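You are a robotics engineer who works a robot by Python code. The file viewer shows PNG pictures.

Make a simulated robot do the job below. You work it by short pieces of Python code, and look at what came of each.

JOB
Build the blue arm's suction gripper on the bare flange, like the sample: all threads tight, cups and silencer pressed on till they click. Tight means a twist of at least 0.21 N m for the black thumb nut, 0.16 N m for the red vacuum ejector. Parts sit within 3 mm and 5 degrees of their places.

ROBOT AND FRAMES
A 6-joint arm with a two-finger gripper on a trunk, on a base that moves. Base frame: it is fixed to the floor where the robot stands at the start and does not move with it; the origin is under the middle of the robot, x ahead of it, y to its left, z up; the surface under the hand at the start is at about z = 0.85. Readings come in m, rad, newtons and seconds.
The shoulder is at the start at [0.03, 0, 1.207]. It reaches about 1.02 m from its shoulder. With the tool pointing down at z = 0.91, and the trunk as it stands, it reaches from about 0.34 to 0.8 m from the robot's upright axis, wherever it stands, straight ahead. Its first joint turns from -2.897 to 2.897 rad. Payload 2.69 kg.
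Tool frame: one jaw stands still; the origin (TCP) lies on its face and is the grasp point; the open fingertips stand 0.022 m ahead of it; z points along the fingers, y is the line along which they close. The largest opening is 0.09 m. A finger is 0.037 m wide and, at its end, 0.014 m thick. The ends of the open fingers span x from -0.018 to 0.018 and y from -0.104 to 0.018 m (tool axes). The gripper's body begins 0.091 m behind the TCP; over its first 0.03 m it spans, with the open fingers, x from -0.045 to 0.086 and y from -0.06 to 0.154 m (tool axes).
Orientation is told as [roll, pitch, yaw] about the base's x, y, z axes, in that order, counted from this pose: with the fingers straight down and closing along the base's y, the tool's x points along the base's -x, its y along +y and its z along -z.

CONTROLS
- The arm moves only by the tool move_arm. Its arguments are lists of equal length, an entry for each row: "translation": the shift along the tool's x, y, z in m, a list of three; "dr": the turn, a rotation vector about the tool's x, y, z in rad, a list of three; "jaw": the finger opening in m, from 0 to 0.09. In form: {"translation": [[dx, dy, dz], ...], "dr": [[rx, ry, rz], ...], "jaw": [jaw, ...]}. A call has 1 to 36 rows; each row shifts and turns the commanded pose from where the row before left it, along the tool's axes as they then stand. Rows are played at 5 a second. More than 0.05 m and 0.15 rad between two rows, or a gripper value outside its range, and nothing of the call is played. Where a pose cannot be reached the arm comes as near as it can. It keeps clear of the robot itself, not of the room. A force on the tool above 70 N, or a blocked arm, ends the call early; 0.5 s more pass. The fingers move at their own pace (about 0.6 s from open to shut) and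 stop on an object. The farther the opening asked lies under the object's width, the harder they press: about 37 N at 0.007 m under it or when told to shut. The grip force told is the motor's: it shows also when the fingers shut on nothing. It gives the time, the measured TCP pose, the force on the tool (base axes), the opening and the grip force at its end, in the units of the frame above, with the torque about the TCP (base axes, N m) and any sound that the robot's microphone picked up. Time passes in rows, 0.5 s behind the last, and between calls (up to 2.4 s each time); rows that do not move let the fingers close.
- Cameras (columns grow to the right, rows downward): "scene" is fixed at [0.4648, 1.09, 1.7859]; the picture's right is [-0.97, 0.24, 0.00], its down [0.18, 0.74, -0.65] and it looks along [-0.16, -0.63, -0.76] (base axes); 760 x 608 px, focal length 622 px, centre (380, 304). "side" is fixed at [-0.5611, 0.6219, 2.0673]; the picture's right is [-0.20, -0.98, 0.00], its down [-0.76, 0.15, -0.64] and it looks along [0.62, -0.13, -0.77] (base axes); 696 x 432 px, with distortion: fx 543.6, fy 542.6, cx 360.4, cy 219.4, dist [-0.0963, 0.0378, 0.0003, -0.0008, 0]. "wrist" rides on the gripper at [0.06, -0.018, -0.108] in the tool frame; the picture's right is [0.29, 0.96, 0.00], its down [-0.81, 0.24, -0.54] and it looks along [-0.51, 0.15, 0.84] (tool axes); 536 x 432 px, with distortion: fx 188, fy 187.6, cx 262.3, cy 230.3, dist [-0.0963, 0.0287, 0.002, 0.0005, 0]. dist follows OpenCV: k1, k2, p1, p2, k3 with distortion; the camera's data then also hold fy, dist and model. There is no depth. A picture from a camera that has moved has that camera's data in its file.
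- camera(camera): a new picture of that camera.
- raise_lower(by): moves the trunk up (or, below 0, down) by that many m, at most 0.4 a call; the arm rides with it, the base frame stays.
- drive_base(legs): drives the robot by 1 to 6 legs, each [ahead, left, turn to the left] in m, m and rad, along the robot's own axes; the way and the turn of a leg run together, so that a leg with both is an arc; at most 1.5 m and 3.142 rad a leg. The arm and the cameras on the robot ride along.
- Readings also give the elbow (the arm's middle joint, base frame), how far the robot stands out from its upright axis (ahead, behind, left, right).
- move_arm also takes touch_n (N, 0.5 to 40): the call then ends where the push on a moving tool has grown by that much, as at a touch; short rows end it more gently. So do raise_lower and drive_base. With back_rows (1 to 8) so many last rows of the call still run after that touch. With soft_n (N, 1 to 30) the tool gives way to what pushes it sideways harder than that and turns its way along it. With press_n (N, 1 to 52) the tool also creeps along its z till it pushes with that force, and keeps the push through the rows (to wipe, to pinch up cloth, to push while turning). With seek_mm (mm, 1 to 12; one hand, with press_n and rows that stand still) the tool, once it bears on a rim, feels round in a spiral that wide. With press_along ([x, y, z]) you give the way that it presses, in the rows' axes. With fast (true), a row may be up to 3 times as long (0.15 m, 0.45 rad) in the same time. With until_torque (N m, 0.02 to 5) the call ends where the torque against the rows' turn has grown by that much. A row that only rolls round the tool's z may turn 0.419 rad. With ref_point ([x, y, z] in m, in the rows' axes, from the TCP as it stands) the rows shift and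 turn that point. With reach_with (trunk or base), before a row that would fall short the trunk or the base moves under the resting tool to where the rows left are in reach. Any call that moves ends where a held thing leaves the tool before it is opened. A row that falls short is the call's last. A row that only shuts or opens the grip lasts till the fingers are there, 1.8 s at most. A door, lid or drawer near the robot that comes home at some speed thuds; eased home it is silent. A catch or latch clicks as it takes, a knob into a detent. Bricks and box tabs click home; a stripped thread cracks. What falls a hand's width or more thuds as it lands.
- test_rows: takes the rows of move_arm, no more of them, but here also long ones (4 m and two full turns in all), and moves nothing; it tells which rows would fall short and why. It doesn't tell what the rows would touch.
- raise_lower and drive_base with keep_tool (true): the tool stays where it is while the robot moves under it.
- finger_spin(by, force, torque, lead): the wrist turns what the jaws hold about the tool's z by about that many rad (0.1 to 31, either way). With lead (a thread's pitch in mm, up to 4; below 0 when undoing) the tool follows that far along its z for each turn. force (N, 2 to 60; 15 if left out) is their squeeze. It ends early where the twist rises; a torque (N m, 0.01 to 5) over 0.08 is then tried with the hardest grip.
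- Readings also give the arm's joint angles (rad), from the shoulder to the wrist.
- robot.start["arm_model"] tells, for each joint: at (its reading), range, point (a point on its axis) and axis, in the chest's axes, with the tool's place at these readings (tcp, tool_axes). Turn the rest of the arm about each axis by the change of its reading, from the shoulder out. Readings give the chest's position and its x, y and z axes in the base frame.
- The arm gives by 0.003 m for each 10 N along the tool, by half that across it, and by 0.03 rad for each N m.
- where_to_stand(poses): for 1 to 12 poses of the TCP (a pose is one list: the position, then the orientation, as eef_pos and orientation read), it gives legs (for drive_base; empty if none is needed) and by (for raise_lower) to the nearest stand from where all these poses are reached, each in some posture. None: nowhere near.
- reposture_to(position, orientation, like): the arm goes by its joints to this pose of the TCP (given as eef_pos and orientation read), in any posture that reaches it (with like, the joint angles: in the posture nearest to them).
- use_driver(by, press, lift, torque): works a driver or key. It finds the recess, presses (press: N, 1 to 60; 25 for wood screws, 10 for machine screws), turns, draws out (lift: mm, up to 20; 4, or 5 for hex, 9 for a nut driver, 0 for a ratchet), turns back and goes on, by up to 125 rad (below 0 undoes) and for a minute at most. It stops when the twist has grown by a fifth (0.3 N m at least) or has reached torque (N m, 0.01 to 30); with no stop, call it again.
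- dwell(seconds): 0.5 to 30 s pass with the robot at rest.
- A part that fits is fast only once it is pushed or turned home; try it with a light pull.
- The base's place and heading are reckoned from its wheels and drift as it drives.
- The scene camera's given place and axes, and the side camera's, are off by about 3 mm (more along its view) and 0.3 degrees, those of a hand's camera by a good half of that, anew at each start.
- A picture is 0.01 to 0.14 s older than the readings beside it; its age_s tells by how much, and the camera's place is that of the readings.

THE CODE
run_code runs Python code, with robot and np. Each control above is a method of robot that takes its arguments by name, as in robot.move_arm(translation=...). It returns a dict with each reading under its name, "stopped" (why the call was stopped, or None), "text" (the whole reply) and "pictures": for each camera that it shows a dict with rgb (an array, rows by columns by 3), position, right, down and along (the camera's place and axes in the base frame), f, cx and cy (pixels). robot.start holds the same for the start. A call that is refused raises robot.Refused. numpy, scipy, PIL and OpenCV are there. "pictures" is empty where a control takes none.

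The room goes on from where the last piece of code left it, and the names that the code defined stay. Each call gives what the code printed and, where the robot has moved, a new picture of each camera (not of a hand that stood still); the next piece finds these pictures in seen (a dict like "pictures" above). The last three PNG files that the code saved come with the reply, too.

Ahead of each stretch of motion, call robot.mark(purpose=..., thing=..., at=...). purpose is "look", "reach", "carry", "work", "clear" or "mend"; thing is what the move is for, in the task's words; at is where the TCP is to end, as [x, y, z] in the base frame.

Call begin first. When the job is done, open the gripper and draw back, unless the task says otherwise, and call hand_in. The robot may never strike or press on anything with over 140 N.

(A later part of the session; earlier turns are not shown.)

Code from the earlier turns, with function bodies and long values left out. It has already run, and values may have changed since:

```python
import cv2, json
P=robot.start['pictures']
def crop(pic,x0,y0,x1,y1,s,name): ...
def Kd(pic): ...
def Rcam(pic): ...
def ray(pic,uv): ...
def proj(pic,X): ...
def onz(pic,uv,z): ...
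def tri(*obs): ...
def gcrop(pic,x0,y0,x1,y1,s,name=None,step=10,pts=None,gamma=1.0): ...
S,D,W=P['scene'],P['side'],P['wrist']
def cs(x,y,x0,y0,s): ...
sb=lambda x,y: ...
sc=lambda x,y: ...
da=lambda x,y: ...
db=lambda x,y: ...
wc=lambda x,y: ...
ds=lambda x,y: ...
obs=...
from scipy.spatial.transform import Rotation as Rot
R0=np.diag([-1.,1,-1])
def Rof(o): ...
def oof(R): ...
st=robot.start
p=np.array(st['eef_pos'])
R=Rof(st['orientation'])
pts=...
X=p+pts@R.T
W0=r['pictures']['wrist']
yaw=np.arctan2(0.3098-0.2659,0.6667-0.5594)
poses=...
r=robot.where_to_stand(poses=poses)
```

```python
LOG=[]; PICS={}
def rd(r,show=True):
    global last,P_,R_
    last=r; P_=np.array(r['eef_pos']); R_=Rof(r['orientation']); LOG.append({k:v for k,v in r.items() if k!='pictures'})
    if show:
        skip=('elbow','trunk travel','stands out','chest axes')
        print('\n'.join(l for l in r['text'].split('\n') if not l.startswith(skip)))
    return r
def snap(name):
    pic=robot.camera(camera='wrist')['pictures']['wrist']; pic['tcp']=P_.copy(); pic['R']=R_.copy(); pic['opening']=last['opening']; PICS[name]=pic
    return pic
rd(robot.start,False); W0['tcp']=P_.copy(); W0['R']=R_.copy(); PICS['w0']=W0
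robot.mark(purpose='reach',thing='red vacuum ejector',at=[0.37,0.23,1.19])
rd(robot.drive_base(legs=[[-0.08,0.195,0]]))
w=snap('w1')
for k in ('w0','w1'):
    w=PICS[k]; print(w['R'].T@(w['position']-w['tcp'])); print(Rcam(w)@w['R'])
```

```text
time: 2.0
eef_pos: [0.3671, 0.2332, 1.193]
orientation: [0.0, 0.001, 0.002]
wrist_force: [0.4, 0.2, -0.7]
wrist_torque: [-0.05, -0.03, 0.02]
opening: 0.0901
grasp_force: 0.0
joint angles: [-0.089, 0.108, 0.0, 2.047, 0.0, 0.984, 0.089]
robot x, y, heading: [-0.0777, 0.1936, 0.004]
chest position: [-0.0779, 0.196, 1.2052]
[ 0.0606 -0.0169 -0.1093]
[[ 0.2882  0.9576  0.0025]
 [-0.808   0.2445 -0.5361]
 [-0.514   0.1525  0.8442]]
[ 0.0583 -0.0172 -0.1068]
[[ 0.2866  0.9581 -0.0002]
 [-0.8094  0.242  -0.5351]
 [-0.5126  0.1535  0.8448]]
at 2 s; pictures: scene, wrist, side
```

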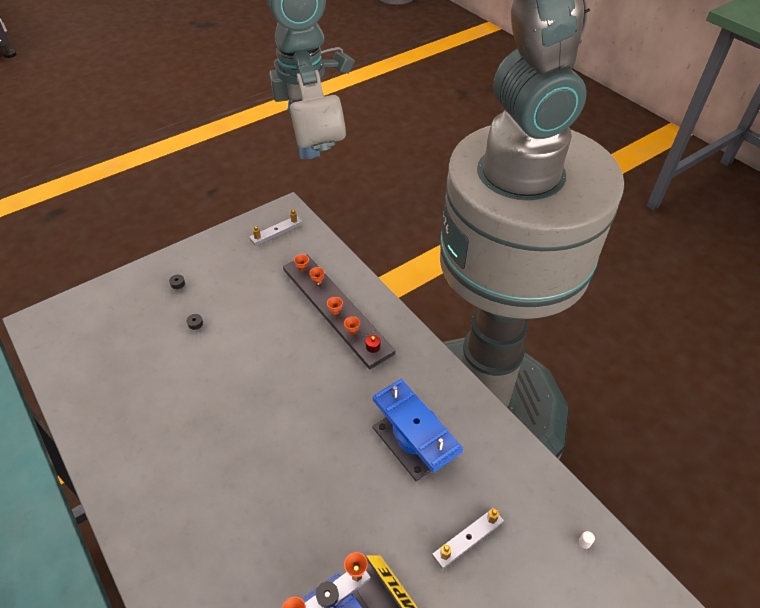

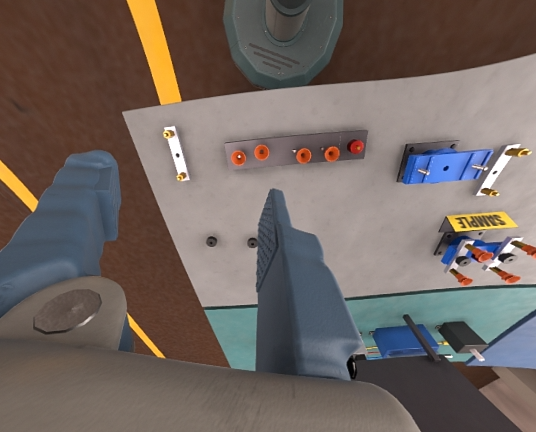

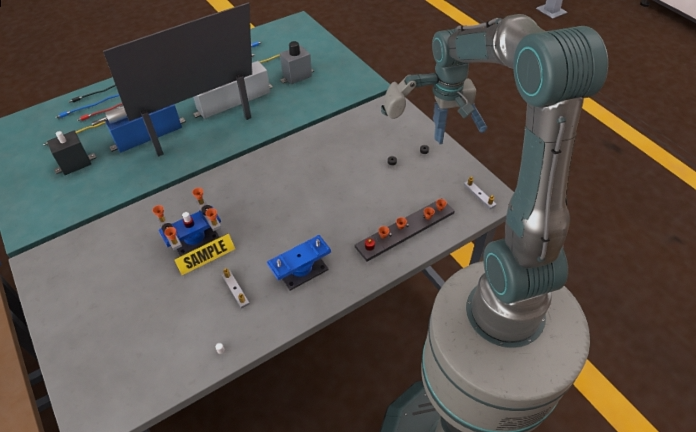

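```python
w=PICS['w1']; print({a:b for a,b in w.items() if a!='rgb'})
print({a:b for a,b in seen['wrist'].items() if a!='rgb'})
gcrop(w,110,100,380,255,4,'a.png',20)
gcrop(w,390,125,536,295,7,'b.png')
```

```text
{'position': array([0.3089, 0.2159, 1.2999]), 'right': array([-0.2885,  0.9575,  0.0004]), 'down': array([0.8095, 0.2436, 0.5343]), 'along': array([ 0.5114,  0.1545, -0.8453]), 'f': 188.0, 'cx': 262.3, 'cy': 230.3, 'fy': 187.6, 'dist': array([-0.0963,  0.0287,  0.002 ,  0.0005,  0.    ]), 'model': 'radial', 'age_s': 0.136, 'tcp': array([0.3671, 0.2332, 1.193 ]), 'R': array([[-1.   , -0.002, -0.001],
       [-0.002,  1.   , -0.   ],
       [ 0.001,  0.   , -1.   ]]), 'opening': 0.0901}
{'position': array([0.3089, 0.2159, 1.2999]), 'right': array([-0.2885,  0.9575,  0.0004]), 'down': array([0.8095, 0.2436, 0.5343]), 'along': array([ 0.5114,  0.1545, -0.8453]), 'f': 188.0, 'cx': 262.3, 'cy': 230.3, 'fy': 187.6, 'dist': array([-0.0963,  0.0287,  0.002 ,  0.0005,  0.    ]), 'model': 'radial', 'age_s': 0.136}
at 2 s; pictures: a.png, b.png
```

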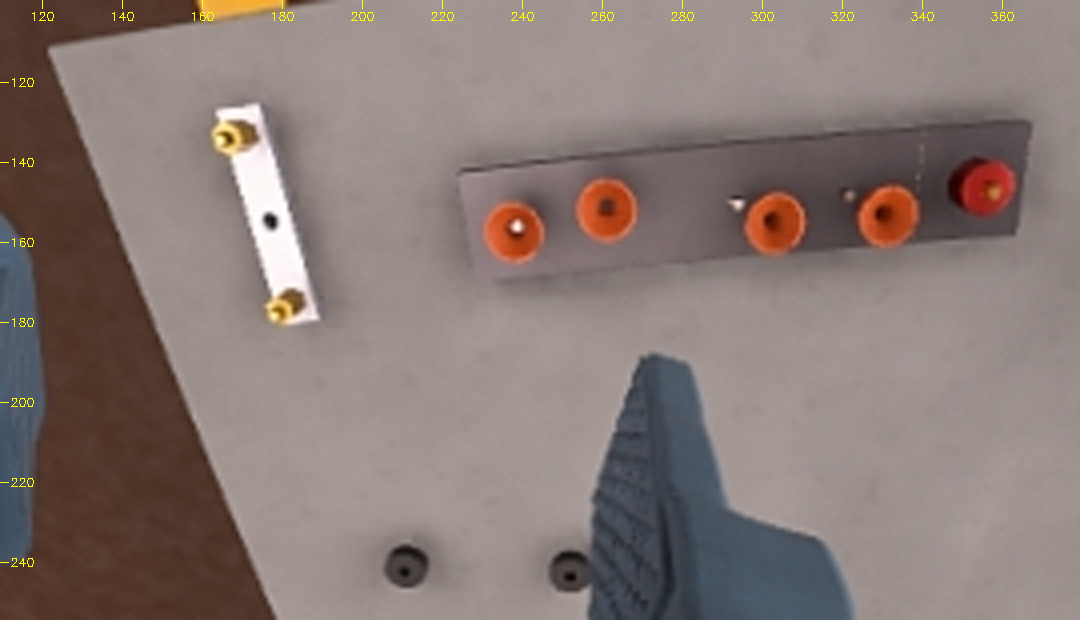

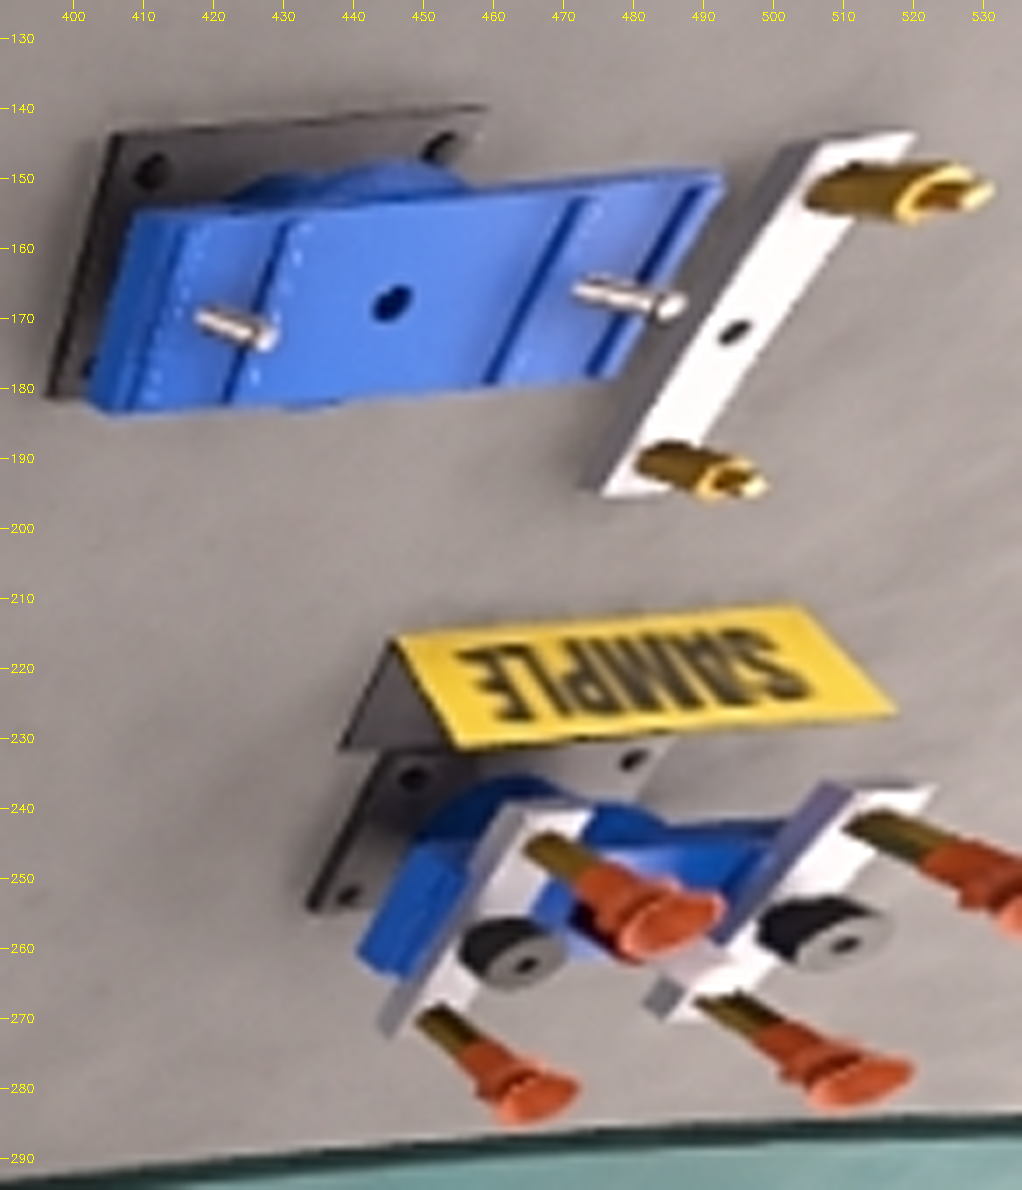

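```python
from scipy.optimize import least_squares
PICS['S']=S;PICS['D']=D
OBS={}
nm={id(S):'S',id(D):'D',id(W):'w0'}
for k,o in obs.items():
    if k.startswith(('samp','rack')): continue
    OBS[k]={nm[id(p)]:uv for p,uv in o}
def add(pic,x0,y0,s,**kw):
    for k,(x,y) in kw.items(): OBS.setdefault(k,{})[pic]=cs(x,y,x0,y0,s)
add('w1',110,100,4,tablecorner=(49,46),bar1_hole=(270,221),bar1_n1=(221,140),bar1_n2=(273,314),cup1=(514,233),cup2=(607,210),cup3=(776,224),cup4=(889,216),ej_tip=(995,192),nut1=(404,572),nut2=(570,576))
add('w1',390,125,7,fl_hole=(392,303),studA_top=(266,337),studB_top=(672,305),bar2_hole=(735,333),bar2_n1=(978,196),bar2_n2=(754,485))
add('S',365,370,8,fl_hole=(412,408),studA_top=(240,143),studB_top=(606,560))
add('S',160,265,12,nut1=(198,176),nut2=(408,656))
add('S',285,245,8,cup1=(132,117),cup2=(257,220),cup3=(399,461),cup4=(536,620),ej_tip=(705,737))
def adj(pic,dw,dc):
    # dw: world-frame (t,rotvec about camera), dc: camera-frame
    R=Rcam(pic); q=dict(pic)
    pos=pic['position']+R.T@dc[:3]+dw[:3]
    Rn=(Rot.from_rotvec(dw[3:]).as_matrix()@R.T@Rot.from_rotvec(dc[3:]).as_matrix()).T
    q['position']=pos;q['right'],q['down'],q['along']=Rn
    return q
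def drift(pic,d):
    Rz=Rot.from_rotvec([0,0,d[2]]).as_matrix(); q=dict(pic)
    q['position']=Rz@pic['position']+[d[0],d[1],0]
    for k in('right','down','along'): q[k]=Rz@pic[k]
    return q
def BA(show=True,sp=.0005,sr=.001,spx=.35):
    global CAM,PT,MOUNT
    names=[k for k in OBS if len(OBS[k])>=2]
    pics=sorted({p for k in names for p in OBS[k]})
    X0=np.array([tri(*[(PICS[p],uv) for p,uv in OBS[k].items()])[0] for k in names])
    per={p:([i for i,k in enumerate(names) if p in OBS[k]],np.array([OBS[k][p] for k in names if p in OBS[k]])) for p in pics}
    def cams(x):
        out={}
        for i,p in enumerate(pics):
            d=x[9+6*i:15+6*i]
            q=adj(PICS[p],d,np.zeros(6) if p in'SD' else x[:6])
            if p in('S','D','w0'): q=drift(q,x[6:9])
            out[p]=q
        return out
    n=9+6*len(pics)
    sig=np.r_[[.002]*3,[.003]*3,.003,.003,.005,np.concatenate([[.004]*3+[.005]*3 if p in 'SD' else [sp]*3+[sr]*3 for p in pics])]
    def f(x):
        C=cams(x);X=x[n:].reshape(-1,3)
        return np.concatenate([x[:n]/sig]+[((proj(C[p],X[per[p][0]])-per[p][1])/spx).ravel() for p in pics])
    s=least_squares(f,np.r_[np.zeros(n),X0.ravel()],x_scale=.001,loss='soft_l1',f_scale=2)
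    CAM=cams(s.x);PT=dict(zip(names,s.x[n:].reshape(-1,3)));MOUNT=s.x[:6]
    sd=np.sqrt(np.diag(np.linalg.inv(s.jac.T@s.jac)))
    if show:
        print('mount',s.x[:6],'sd',sd[:6],'drift',s.x[6:9],'cost',s.cost)
        for i,k in enumerate(names): print(k,PT[k],'sd',sd[n+3*i:n+3*i+3],{p:round(float(np.linalg.norm(proj(CAM[p],PT[k])-uv)),1) for p,uv in OBS[k].items()})
BA()
def Ryaw(y): return Rof([0,0,y])
YAW=np.radians(22.0)
U=np.array([np.cos(YAW),np.sin(YAW),0]);V=np.array([-np.sin(YAW),np.cos(YAW),0]);Z=np.array([0,0,1.])
def plan(way,jaw0,vmax=.045,wmax=.14,blend=.04,nmin=2):
    """way: list of (pos,yaw,jaw) starting at the commanded pose; returns smooth samples"""
    Q=np.array([np.r_[p,y,j] for p,y,j in way],float)
    pts=[Q[0]]
    for i in range(1,len(Q)-1):
        a,b,c=Q[i-1],Q[i],Q[i+1]
        la=np.linalg.norm((b-a)[:3]);lc=np.linalg.norm((c-b)[:3])
        A=b+(a-b)*min(.5,blend/max(la,1e-6));C=b+(c-b)*min(.5,blend/max(lc,1e-6))
        pts+= [(1-t)**2*A+2*t*(1-t)*b+t*t*C for t in np.linspace(0,1,15)]
    pts.append(Q[-1]);pts=np.array(pts)
    d=np.diff(pts,axis=0)
    c=np.maximum(np.linalg.norm(d[:,:3],axis=1)/vmax,np.abs(d[:,3])/wmax)+1e-9
    s=np.r_[0,np.cumsum(c)]
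    for n in range(nmin,200):
        k=np.arange(n); wgt=np.minimum(1,np.minimum((k+1)/2.5,(n-k)/3.5))
        if wgt.sum()>=s[-1]: break
    ss=np.cumsum(wgt)/wgt.sum()*s[-1]
    return np.array([np.interp(ss,s,pts[:,i]) for i in range(5)]).T
def rows(samples,p,R):
    T=[];Dr=[];J=[]
    for q in samples:
        Rn=Ryaw(q[3]);T.append((R.T@(q[:3]-p)).tolist());Dr.append(Rot.from_matrix(R.T@Rn).as_rotvec().tolist());J.append(float(np.clip(q[4],0,.09)))
        p=q[:3];R=Rn
    return dict(translation=T,dr=Dr,jaw=J)
CP=np.array([0.3682,0.2335,1.1922]);CY=0.0;CR=Ryaw(0.001);CJ=.09
def go(*way,test=False,vmax=.045,wmax=.14,blend=.04,nmin=2,hold=0,show=True,**kw):
    global CP,CY,CR,CJ
    sm=plan([(CP,CY,CJ)]+list(way),CJ,vmax,wmax,blend,nmin)
    if hold: sm=np.r_[sm,[sm[-1]]*hold]
    rw=rows(sm,CP,CR)
    if test:
        print(len(sm),'rows',robot.test_rows(**rw)['text']);return sm
    r=rd(robot.move_arm(**rw,**kw),show)
    CP=sm[-1,:3].copy();CY=sm[-1,3];CR=Ryaw(CY);CJ=sm[-1,4]
    print('cmd',CP,round(CY,4),'meas-cmd',P_-CP,'stopped',r['stopped'])
    return r
y1=YAW+np.pi/2
tgt=PT['ej_tip']*[1,1,0]+Ryaw(y1)[:,1]*.015+Z*.965
sm=go((tgt+Z*.06,y1,.035),(tgt,y1,.035),test=True); print(sm)
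```

```text
mount [-0.0003  0.0007  0.001   0.0002 -0.0004  0.0019] sd [0.0019 0.0019 0.0019 0.0027 0.0023 0.0023] drift [-0.0013  0.0024  0.0013] cost 15.617481681063193
fl_hole [0.2785 0.6153 0.9133] sd [0.0024 0.0022 0.0026] {'S': 0.1, 'D': 0.2, 'w1': 0.1}
studA_top [0.3003 0.5614 0.9372] sd [0.0023 0.0022 0.0026] {'S': 0.1, 'D': 0.1, 'w1': 0.0}
studB_top [0.2565 0.6686 0.9375] sd [0.0024 0.0022 0.0026] {'S': 0.0, 'D': 0.0, 'w1': 0.0}
bar2_hole [0.2459 0.7935 0.8614] sd [0.0026 0.0024 0.0029] {'S': 0.3, 'D': 0.2, 'w1': 0.3}
bar2_n1 [0.2033 0.7767 0.8923] sd [0.0025 0.0024 0.0028] {'S': 0.3, 'D': 0.4, 'w1': 0.2}
bar2_n2 [0.2885 0.8104 0.8918] sd [0.0026 0.0024 0.0029] {'S': 0.2, 'D': 0.1, 'w1': 0.2}
sil_top [0.0781 0.8392 0.8749] sd [0.0027 0.0025 0.0031] {'S': 0.0, 'D': 0.0}
bar1_hole [0.4361 0.0528 0.8611] sd [0.0025 0.0025 0.0032] {'S': 0.1, 'D': 0.1, 'w0': 0.0, 'w1': 0.1}
bar1_n1 [0.3934 0.0353 0.8895] sd [0.0024 0.0025 0.0031] {'S': 0.4, 'D': 0.4, 'w0': 0.1, 'w1': 0.3}
bar1_n2 [0.4783 0.0695 0.8888] sd [0.0025 0.0025 0.0031] {'S': 0.3, 'D': 0.2, 'w0': 0.3, 'w1': 0.5}
nut1 [0.6513 0.165  0.8688] sd [0.0028 0.0026 0.0031] {'S': 0.1, 'D': 0.1, 'w1': 0.2}
nut2 [0.6218 0.2793 0.8687] sd [0.0027 0.0024 0.0029] {'S': 0.1, 'D': 0.1, 'w0': 0.1, 'w1': 0.2}
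cup1 [0.399  0.1893 0.8904] sd [0.0024 0.0023 0.0028] {'S': 0.1, 'D': 0.3, 'w0': 0.1, 'w1': 0.2}
cup2 [0.3741 0.2329 0.8907] sd [0.0023 0.0023 0.0028] {'S': 0.0, 'D': 0.0, 'w0': 0.1, 'w1': 0.1}
cup3 [0.3551 0.3189 0.8905] sd [0.0023 0.0022 0.0027] {'S': 0.1, 'D': 0.1, 'w0': 0.2, 'w1': 0.2}
cup4 [0.3333 0.3743 0.8903] sd [0.0023 0.0022 0.0027] {'S': 0.1, 'D': 0.2, 'w0': 0.2, 'w1': 0.2}
ej_tip [0.304  0.4204 0.895 ] sd [0.0023 0.0022 0.0026] {'S': 0.1, 'D': 0.1, 'w0': 0.0, 'w1': 0.2}
tablecorner [ 0.3787 -0.0759  0.8498] sd [0.0026 0.0029 0.0035] {'S': 0.6, 'D': 0.7, 'w0': 0.3, 'w1': 0.3}
17 rows every row is in reach
[[0.366  0.2387 1.1874 0.0557 0.0884]
 [0.3615 0.249  1.1779 0.1671 0.0853]
 [0.356  0.2619 1.166  0.3063 0.0814]
 [0.3504 0.2748 1.1541 0.4455 0.0775]
 [0.3448 0.2877 1.1422 0.5847 0.0735]
 [0.3393 0.3006 1.1303 0.724  0.0696]
 [0.3337 0.3135 1.1184 0.8632 0.0657]
 [0.3282 0.3264 1.1065 1.0024 0.0618]
 [0.3226 0.3394 1.0945 1.1417 0.0579]
 [0.317  0.3523 1.0826 1.2809 0.054 ]
 [0.3115 0.3652 1.0707 1.4201 0.05  ]
 [0.3059 0.3781 1.0588 1.5593 0.0461]
 [0.3004 0.391  1.0467 1.6986 0.0422]
 [0.2948 0.4039 1.0307 1.8378 0.0383]
 [0.2904 0.4142 1.0033 1.9488 0.0352]
 [0.2901 0.4147 0.9778 1.9548 0.035 ]
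 [0.2901 0.4147 0.965  1.9548 0.035 ]]
at 2 s; pictures: scene, wrist, side
```

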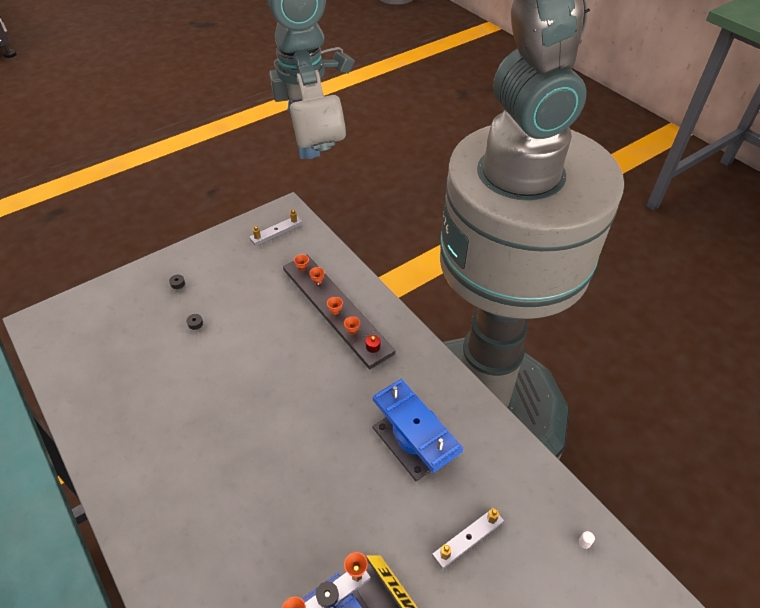

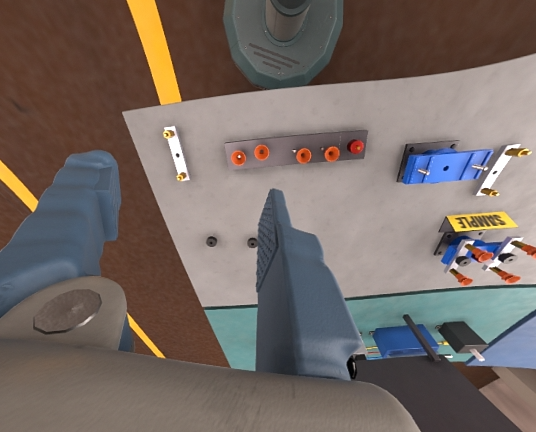

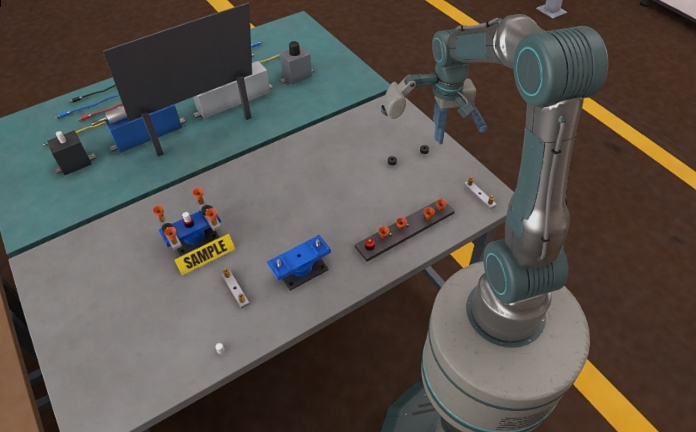

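```python
tgt[2]=.95
robot.mark(purpose='reach',thing='red vacuum ejector',at=tgt.tolist())
go((tgt+Z*.06,y1,.036),(tgt,y1,.036))
w=snap('w2'); print(w['R'].T@(w['position']-w['tcp']), CR.T@(w['position']-CP))
gcrop(w,150,30,400,330,4,'a.png',20)
gcrop(seen['side'],300,150,430,280,7,'b.png',gamma=.8)
gcrop(seen['scene'],310,200,460,380,6,'c.png',gamma=.8)
```

```text
time: 6.4
eef_pos: [0.2894, 0.414, 0.9502]
orientation: [0.004, 0.001, 1.955]
wrist_force: [0.1, 0.6, 0.5]
wrist_torque: [0.04, -0.04, 0.02]
opening: 0.036
grasp_force: 0.0
joint angles: [-0.569, 0.546, 0.0, 2.272, 0.003, 0.323, -1.388]
joints allow a turn about the tool's z of: [4.363, -1.571]
robot x, y, heading: [-0.0777, 0.1934, 0.002]
chest position: [-0.0774, 0.1968, 1.2057]
cmd [0.2901 0.4147 0.95  ] 1.9548 meas-cmd [-0.0007 -0.0007  0.0002] stopped None
[ 0.0603 -0.0185 -0.1076] [ 0.0606 -0.018  -0.1078]
at 6 s; pictures: scene, wrist, side, a.png, b.png, c.png
```

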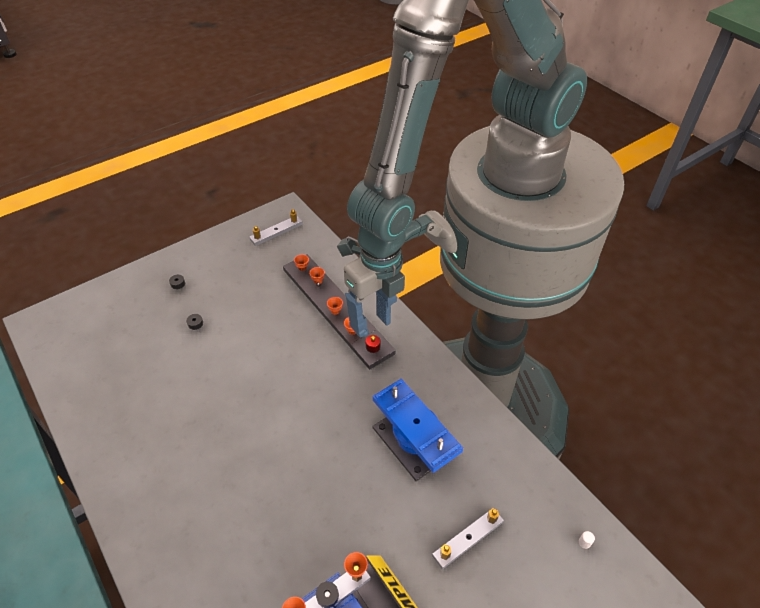

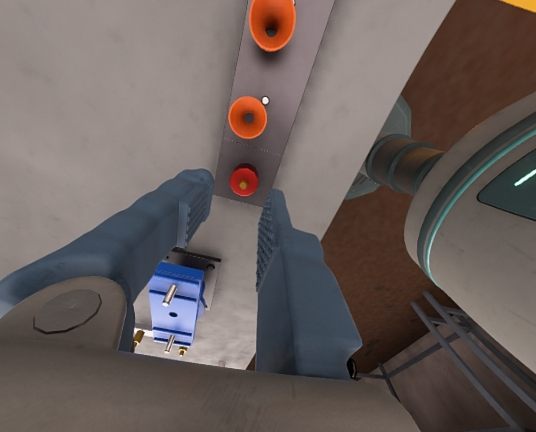

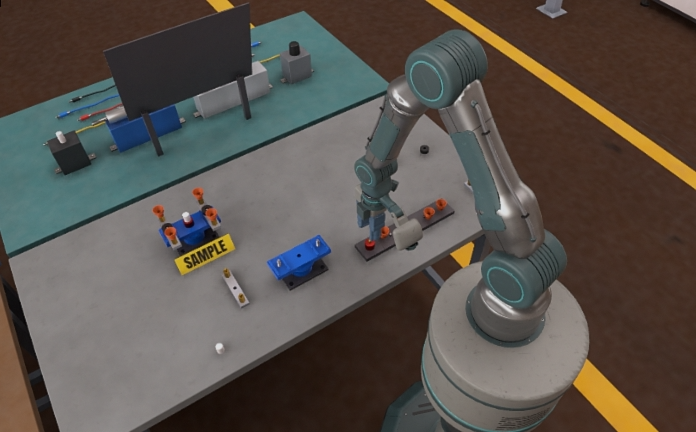

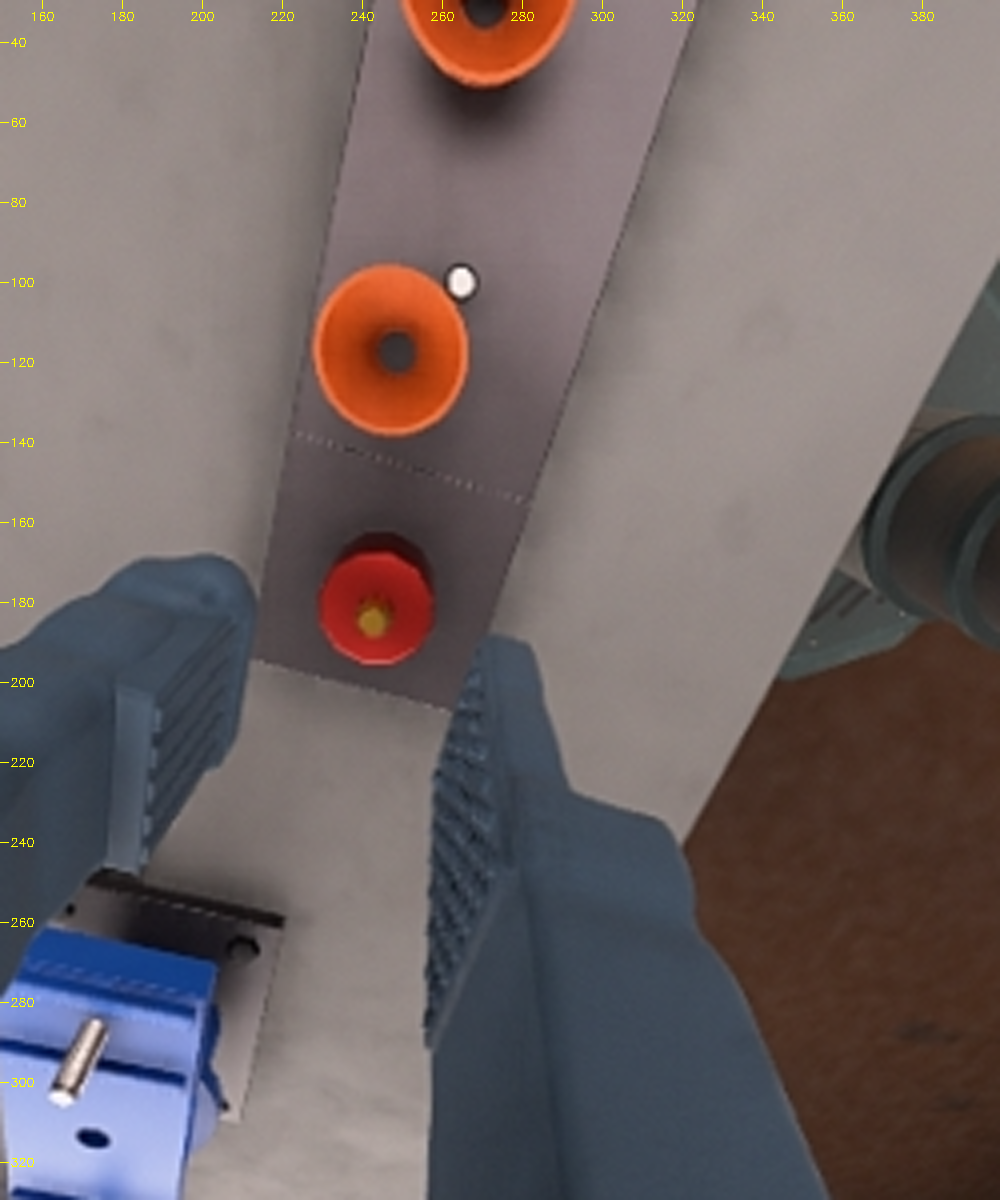

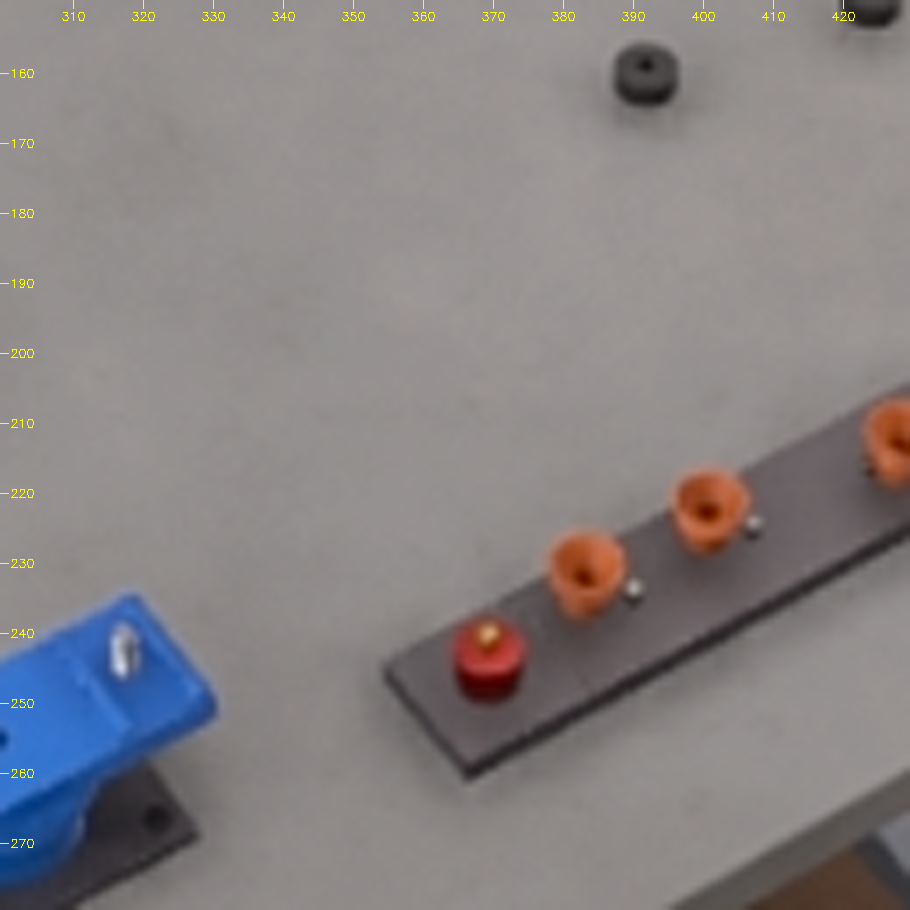

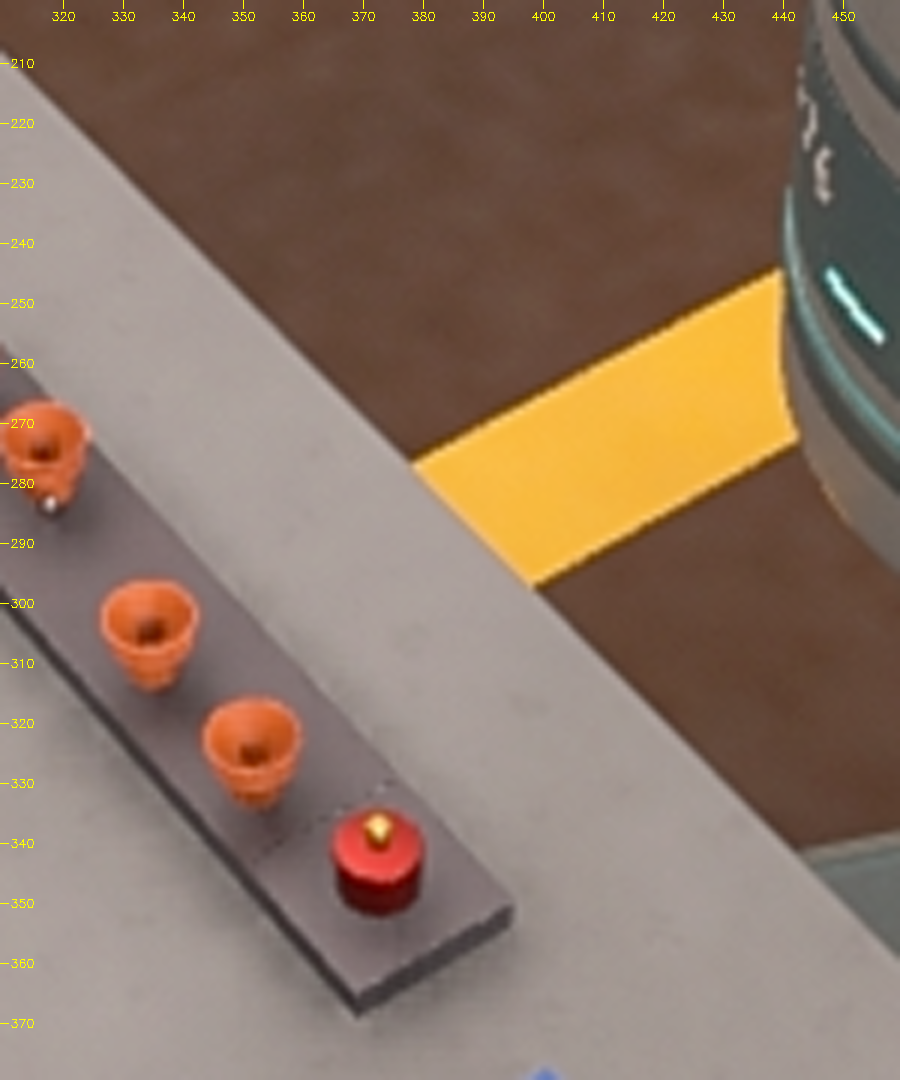

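```python
w=PICS['w2'];S2=seen['scene']
gcrop(w,125,245,225,362,8,'a.png')
gcrop(w,215,0,315,205,6,'b.png')
gcrop(S2,335,255,415,365,10,'c.png',gamma=.7)
```

```text
at 6 s; pictures: a.png, b.png, c.png
```

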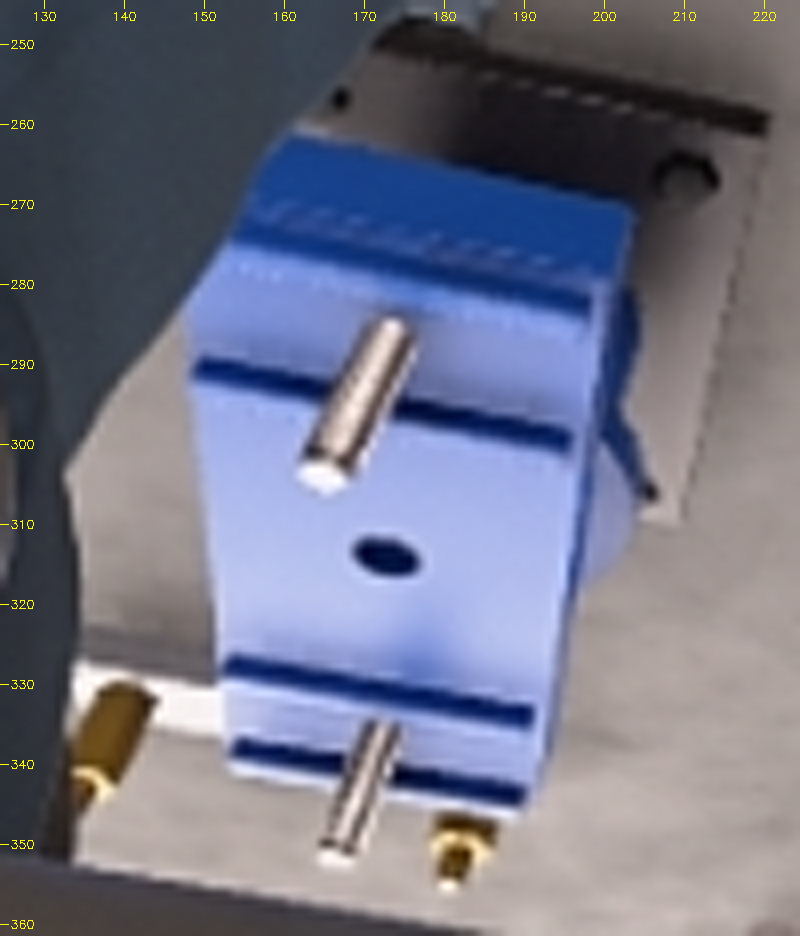

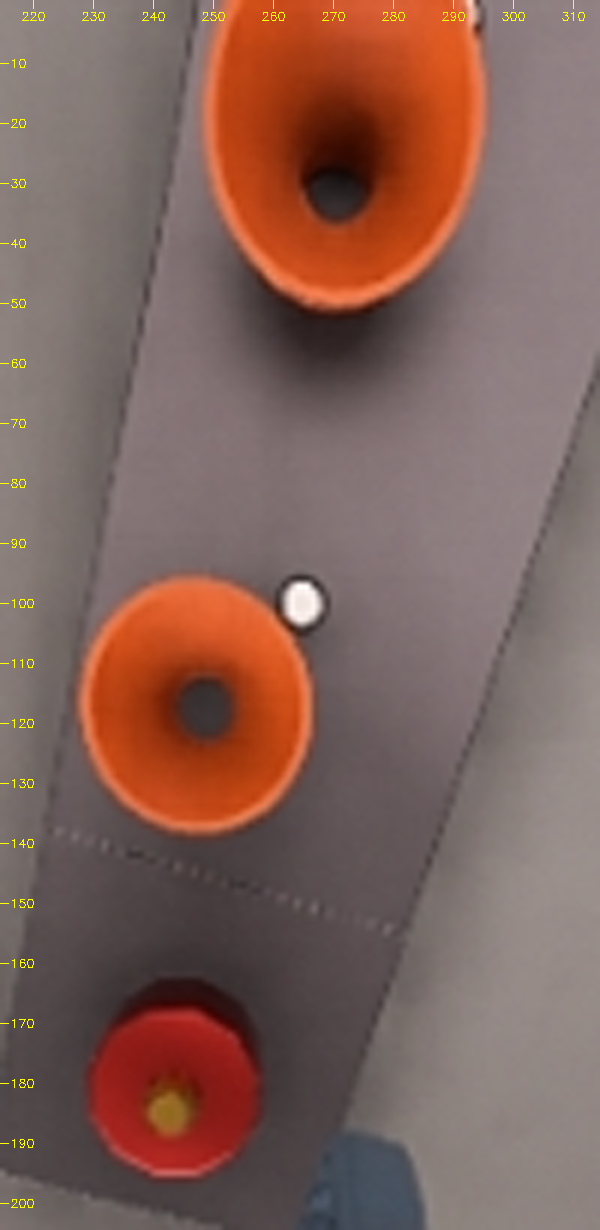

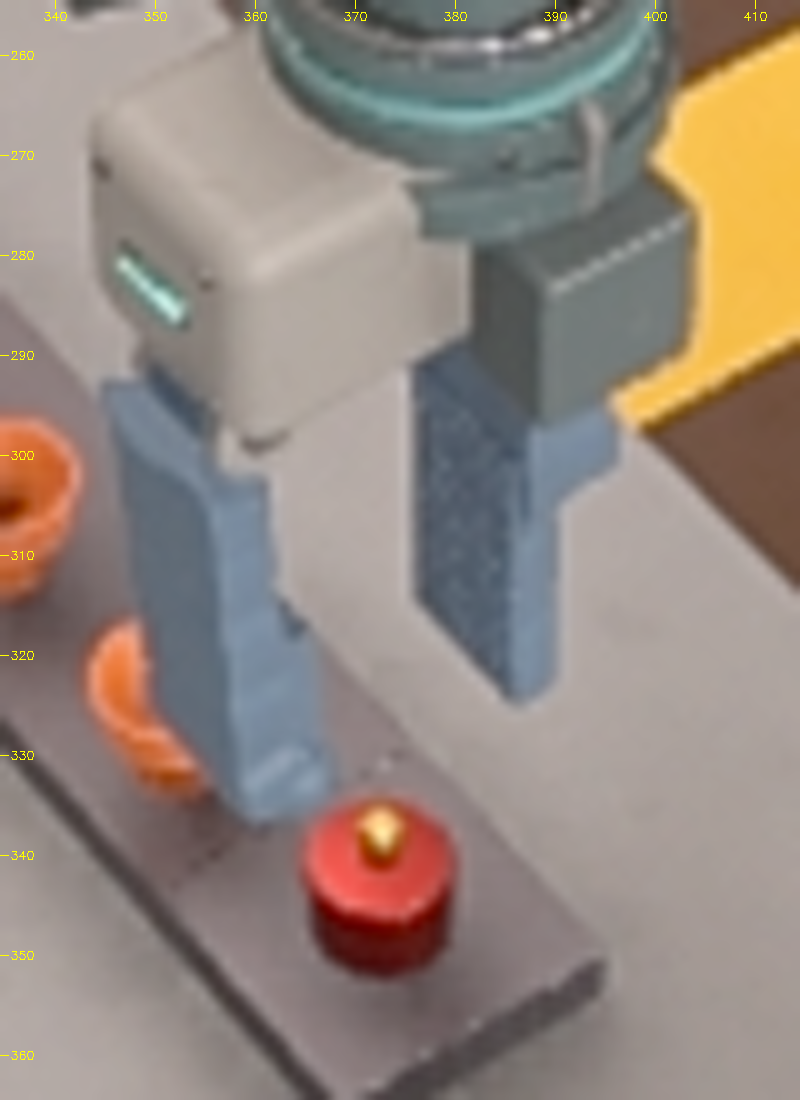

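```python
add('w2',125,245,8,fl_hole=(386,557),studA_top=(325,476),studB_top=(337,857),bar2_n1=(449,885))
add('w2',215,0,6,ej_tip=(169,1113),ej_top=(175,1092))
add('S',335,255,10,ej_tip=(381,825),ej_top=(380,865))
OBS['ej_top']['D']=db(175,752)
def circ(pic,uvs,z):
    X=np.array([onz(pic,u,z)[:2] for u in uvs])
    A=np.c_[2*X,np.ones(len(X))];s=np.linalg.lstsq(A,(X**2).sum(1),rcond=None)[0]
    r=np.sqrt(s[2]+s[0]**2+s[1]**2)
    return np.r_[s[:2],z],r,np.std(np.linalg.norm(X-s[:2],axis=1))
def blob(pic,seed,fn,s=4,rad=45):
    x0=max(0,int(seed[0])-rad);y0=max(0,int(seed[1])-rad)
    im=cv2.resize(pic['rgb'][y0:int(seed[1])+rad,x0:int(seed[0])+rad],None,fx=s,fy=s,interpolation=cv2.INTER_CUBIC).astype(float)
    m=fn(im).astype(np.uint8)
    cn,_=cv2.findContours(m,cv2.RETR_EXTERNAL,cv2.CHAIN_APPROX_NONE)
    sp=((seed[0]-x0+.5)*s,(seed[1]-y0+.5)*s)
    c=max(cn,key=lambda c:cv2.pointPolygonTest(c,sp,True))[:,0,:].astype(float)
    c=c[(c[:,0]>1)&(c[:,1]>1)&(c[:,0]<m.shape[1]-2)&(c[:,1]<m.shape[0]-2)]
    return ((c+.5)/s-.5+[x0,y0])[::4]
orange=lambda im:(im[...,0]-im[...,2])>75
for k,seed in dict(cup4=(247,117),cup3=(271,15)).items():
    c,r,e=circ(w,blob(w,seed,orange),.8904);print(k,c,r,e); OBS[k]['w2']=tuple(proj(w,c))
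BA()
cw=CAM['w2']
print('ej',circ(cw,[cs(x,y,215,0,6) for x,y in [(88,1090),(262,1092),(175,1007),(172,1177),(117,1030),(235,1152),(238,1032),(112,1150)]],PT['ej_top'][2]))
# finger in tool frame
def ontool(pic,uv,axis,val,p=None,R=None):
    p=CP if p is None else p;R=CR if R is None else R
    o,v=ray(pic,uv);o=R.T@(o-p);v=R.T@v;return o+v*(val-o[axis])/v[axis]
for n,u in dict(fix_tip_in=(510,700),fix_tip_out=(556,685),fix_pad_top=(522,490),step=(560,505),step2=(620,460),mov_tip_in=(335,790),mov_tip_out=(250,822),mov_pad_top=(305,628),mov_top=(268,480)).items(): print(n,ontool(CAM['S'],cs(*u,335,255,10),0,-.018))
for n,u in dict(fix_tip=(484,636),fix_tip_out=(528,645),fix_pad_top=(508,880),mov_tip_in=(235,615),mov_pad_top=(152,692),mov_end=(210,556)).items(): print('w',n,ontool(cw,cs(*u,150,30,4),0,.018),ontool(cw,cs(*u,150,30,4),0,.022))
for n,u in dict(fix_tip=(435,770),fix_pad_top=(428,1048),mov_tip_in=(222,768),mov_pad_top=(138,872)).items(): print('w-',n,ontool(cw,cs(*u,150,30,4),0,-.018),ontool(cw,cs(*u,150,30,4),0,-.022))
```

```text
cup4 [0.3371 0.3739 0.8904] 0.015274181424594718 6.720897595583268e-05
cup3 [0.3589 0.318  0.8904] 0.015216964760547177 0.00010867619690123456
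mount [ 0.0003  0.002   0.002  -0.0002 -0.0004  0.0017] sd [0.0008 0.0013 0.0018 0.0021 0.0018 0.0021] drift [-0.0013  0.0028  0.0006] cost 18.19666195070986
fl_hole [0.2803 0.6165 0.9134] sd [0.001  0.0011 0.0024] {'S': 0.1, 'D': 0.2, 'w1': 0.1, 'w2': 0.1}
studA_top [0.3021 0.5627 0.9374] sd [0.0009 0.001  0.0024] {'S': 0.1, 'D': 0.2, 'w1': 0.1, 'w2': 0.1}
studB_top [0.2582 0.6697 0.9374] sd [0.0011 0.0012 0.0024] {'S': 0.0, 'D': 0.0, 'w1': 0.1, 'w2': 0.1}
bar2_hole [0.2477 0.7947 0.8614] sd [0.0014 0.0015 0.0026] {'S': 0.3, 'D': 0.2, 'w1': 0.3}
bar2_n1 [0.205  0.7779 0.8923] sd [0.0013 0.0014 0.0025] {'S': 0.3, 'D': 0.3, 'w1': 0.2, 'w2': 0.0}
bar2_n2 [0.2903 0.8117 0.8918] sd [0.0014 0.0015 0.0025] {'S': 0.2, 'D': 0.1, 'w1': 0.3}
sil_top [0.0798 0.8405 0.8749] sd [0.0016 0.0017 0.0027] {'S': 0.0, 'D': 0.0}
bar1_hole [0.4377 0.0538 0.8609] sd [0.0011 0.0011 0.0031] {'S': 0.1, 'D': 0.2, 'w0': 0.0, 'w1': 0.1}
bar1_n1 [0.395  0.0363 0.8893] sd [0.0011 0.001  0.003 ] {'S': 0.4, 'D': 0.4, 'w0': 0.1, 'w1': 0.3}
bar1_n2 [0.48   0.0705 0.8886] sd [0.0012 0.0011 0.003 ] {'S': 0.3, 'D': 0.2, 'w0': 0.3, 'w1': 0.5}
nut1 [0.6531 0.1661 0.8687] sd [0.0014 0.0014 0.003 ] {'S': 0.1, 'D': 0.1, 'w1': 0.2}
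nut2 [0.6236 0.2804 0.8686] sd [0.0012 0.0012 0.0028] {'S': 0.1, 'D': 0.1, 'w0': 0.1, 'w1': 0.2}
cup1 [0.4007 0.1904 0.8902] sd [0.0009 0.0008 0.0028] {'S': 0.1, 'D': 0.3, 'w0': 0.1, 'w1': 0.2}
cup2 [0.3758 0.234  0.8905] sd [0.0008 0.0008 0.0027] {'S': 0.1, 'D': 0.0, 'w0': 0.1, 'w1': 0.1}
cup3 [0.3567 0.32   0.8903] sd [0.0007 0.0006 0.0026] {'S': 0.1, 'D': 0.2, 'w0': 0.3, 'w1': 0.3, 'w2': 0.1}
cup4 [0.335  0.3757 0.8902] sd [0.0007 0.0007 0.0026] {'S': 0.2, 'D': 0.2, 'w0': 0.3, 'w1': 0.2, 'w2': 0.1}
ej_tip [0.3059 0.4215 0.8943] sd [0.0007 0.0008 0.0025] {'S': 0.2, 'D': 0.1, 'w0': 0.2, 'w1': 0.1, 'w2': 0.2}
tablecorner [ 0.3803 -0.0749  0.8495] sd [0.0013 0.0014 0.0034] {'S': 0.6, 'D': 0.7, 'w0': 0.3, 'w1': 0.2}
ej_top [0.3059 0.4217 0.883 ] sd [0.0007 0.0008 0.0026] {'w2': 0.1, 'S': 0.2, 'D': 0.4}
ej (array([0.3055, 0.4221, 0.883 ]), np.float64(0.013843755461413849), np.float64(0.0002862100388252721))
fix_tip_in [-0.018  -0.0012  0.0135]
fix_tip_out [-0.018   0.0089  0.0165]
fix_pad_top [-0.018   0.0006 -0.0419]
step [-0.018   0.0088 -0.0325]
step2 [-0.018   0.0215 -0.0357]
mov_tip_in [-0.018  -0.0387  0.0111]
mov_tip_out [-0.018  -0.0565  0.0068]
mov_pad_top [-0.018  -0.0442 -0.0369]
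mov_top [-0.018  -0.0507 -0.0791]
w fix_tip [0.018  0.0013 0.0129] [ 0.022  -0.0005  0.0009]
w fix_tip_out [0.018  0.0093 0.0148] [0.022  0.0067 0.0026]
w fix_pad_top [ 0.018   0.0008 -0.0525] [ 0.022 -0.001 -0.058]
w mov_tip_in [ 0.018  -0.0356 -0.0071] [ 0.022  -0.0337 -0.0171]
w mov_pad_top [ 0.018  -0.0379 -0.0344] [ 0.022  -0.0358 -0.0417]
w mov_end [ 0.018  -0.0452  0.0149] [ 0.022  -0.0423  0.0027]
w- fix_tip [-0.018   0.0029  0.0286] [-0.022   0.0039  0.0357]
w- fix_pad_top [-0.018   0.003  -0.0431] [-0.022   0.004  -0.0398]
w- mov_tip_in [-0.018  -0.037   0.0099] [-0.022  -0.038   0.0161]
w- mov_pad_top [-0.018  -0.0411 -0.0223] [-0.022  -0.0424 -0.0179]
at 6 s; pictures: none, as the robot has not moved
```

```python
e=np.r_[(PT['ej_top'][:2]+[0.3055,0.4221])/2,0.883]
def ring(c,r,n=24,a0=0): 
    a=a0+np.arange(n)*2*np.pi/n; return np.array(c)+r*np.c_[np.cos(a),np.sin(a),0*a]
pts=np.r_[ring(e,.0138),ring(e-Z*.02,.0138)]
gcrop(cw,222,155,266,200,20,'a.png',pts=proj(cw,pts),gamma=.6)
gcrop(CAM['S'],355,328,398,372,20,'b.png',pts=proj(CAM['S'],pts),gamma=.6)
red=lambda im:(im[...,0]-im[...,2])>75
b=np.array([onz(cw,u,.883)-e for u in blob(w,(240,175),red)])
ang=np.arctan2(b[:,1],b[:,0]);rr=np.hypot(b[:,0],b[:,1])
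for n in (8,10,12,14,16):
    A=np.c_[np.ones(len(ang)),np.cos(ang),np.sin(ang),np.cos(n*ang),np.sin(n*ang)];s=np.linalg.lstsq(A,rr,rcond=None)[0]
    print(n,s*1000,np.degrees(np.arctan2(s[4],s[3]))/n)
print('rack corner',tri((CAM['S'],cs(603,955,335,255,10)),(CAM['D'],db(152,872)),(CAM['w1'],cs(1031,121,110,100,4))))
print('rack corner',tri((CAM['S'],cs(677,965,285,245,8)),(CAM['D'],db(70,770)),(CAM['w1'],cs(1016,235,110,100,4))))
```

```text
8 [13.5164 -0.0321  0.2562 -0.0276  0.0003] 22.423869738645077
10 [13.5162 -0.0323  0.2565 -0.0169  0.033 ] 11.707206166265781
12 [13.5162 -0.0315  0.2562  0.0001 -0.1133] -7.495814295098257
14 [13.5163 -0.0322  0.2562 -0.0056  0.0054] 9.724470570930212
16 [13.5162 -0.0321  0.2561  0.0139 -0.0033] -0.8311858774247454
rack corner (array([0.2672, 0.4379, 0.8628]), [0.0006, 0.0007, 0.0001])
rack corner (array([0.3215, 0.4603, 0.864 ]), [0.0003, 0.0008, 0.0009])
at 6 s; pictures: a.png, b.png
```

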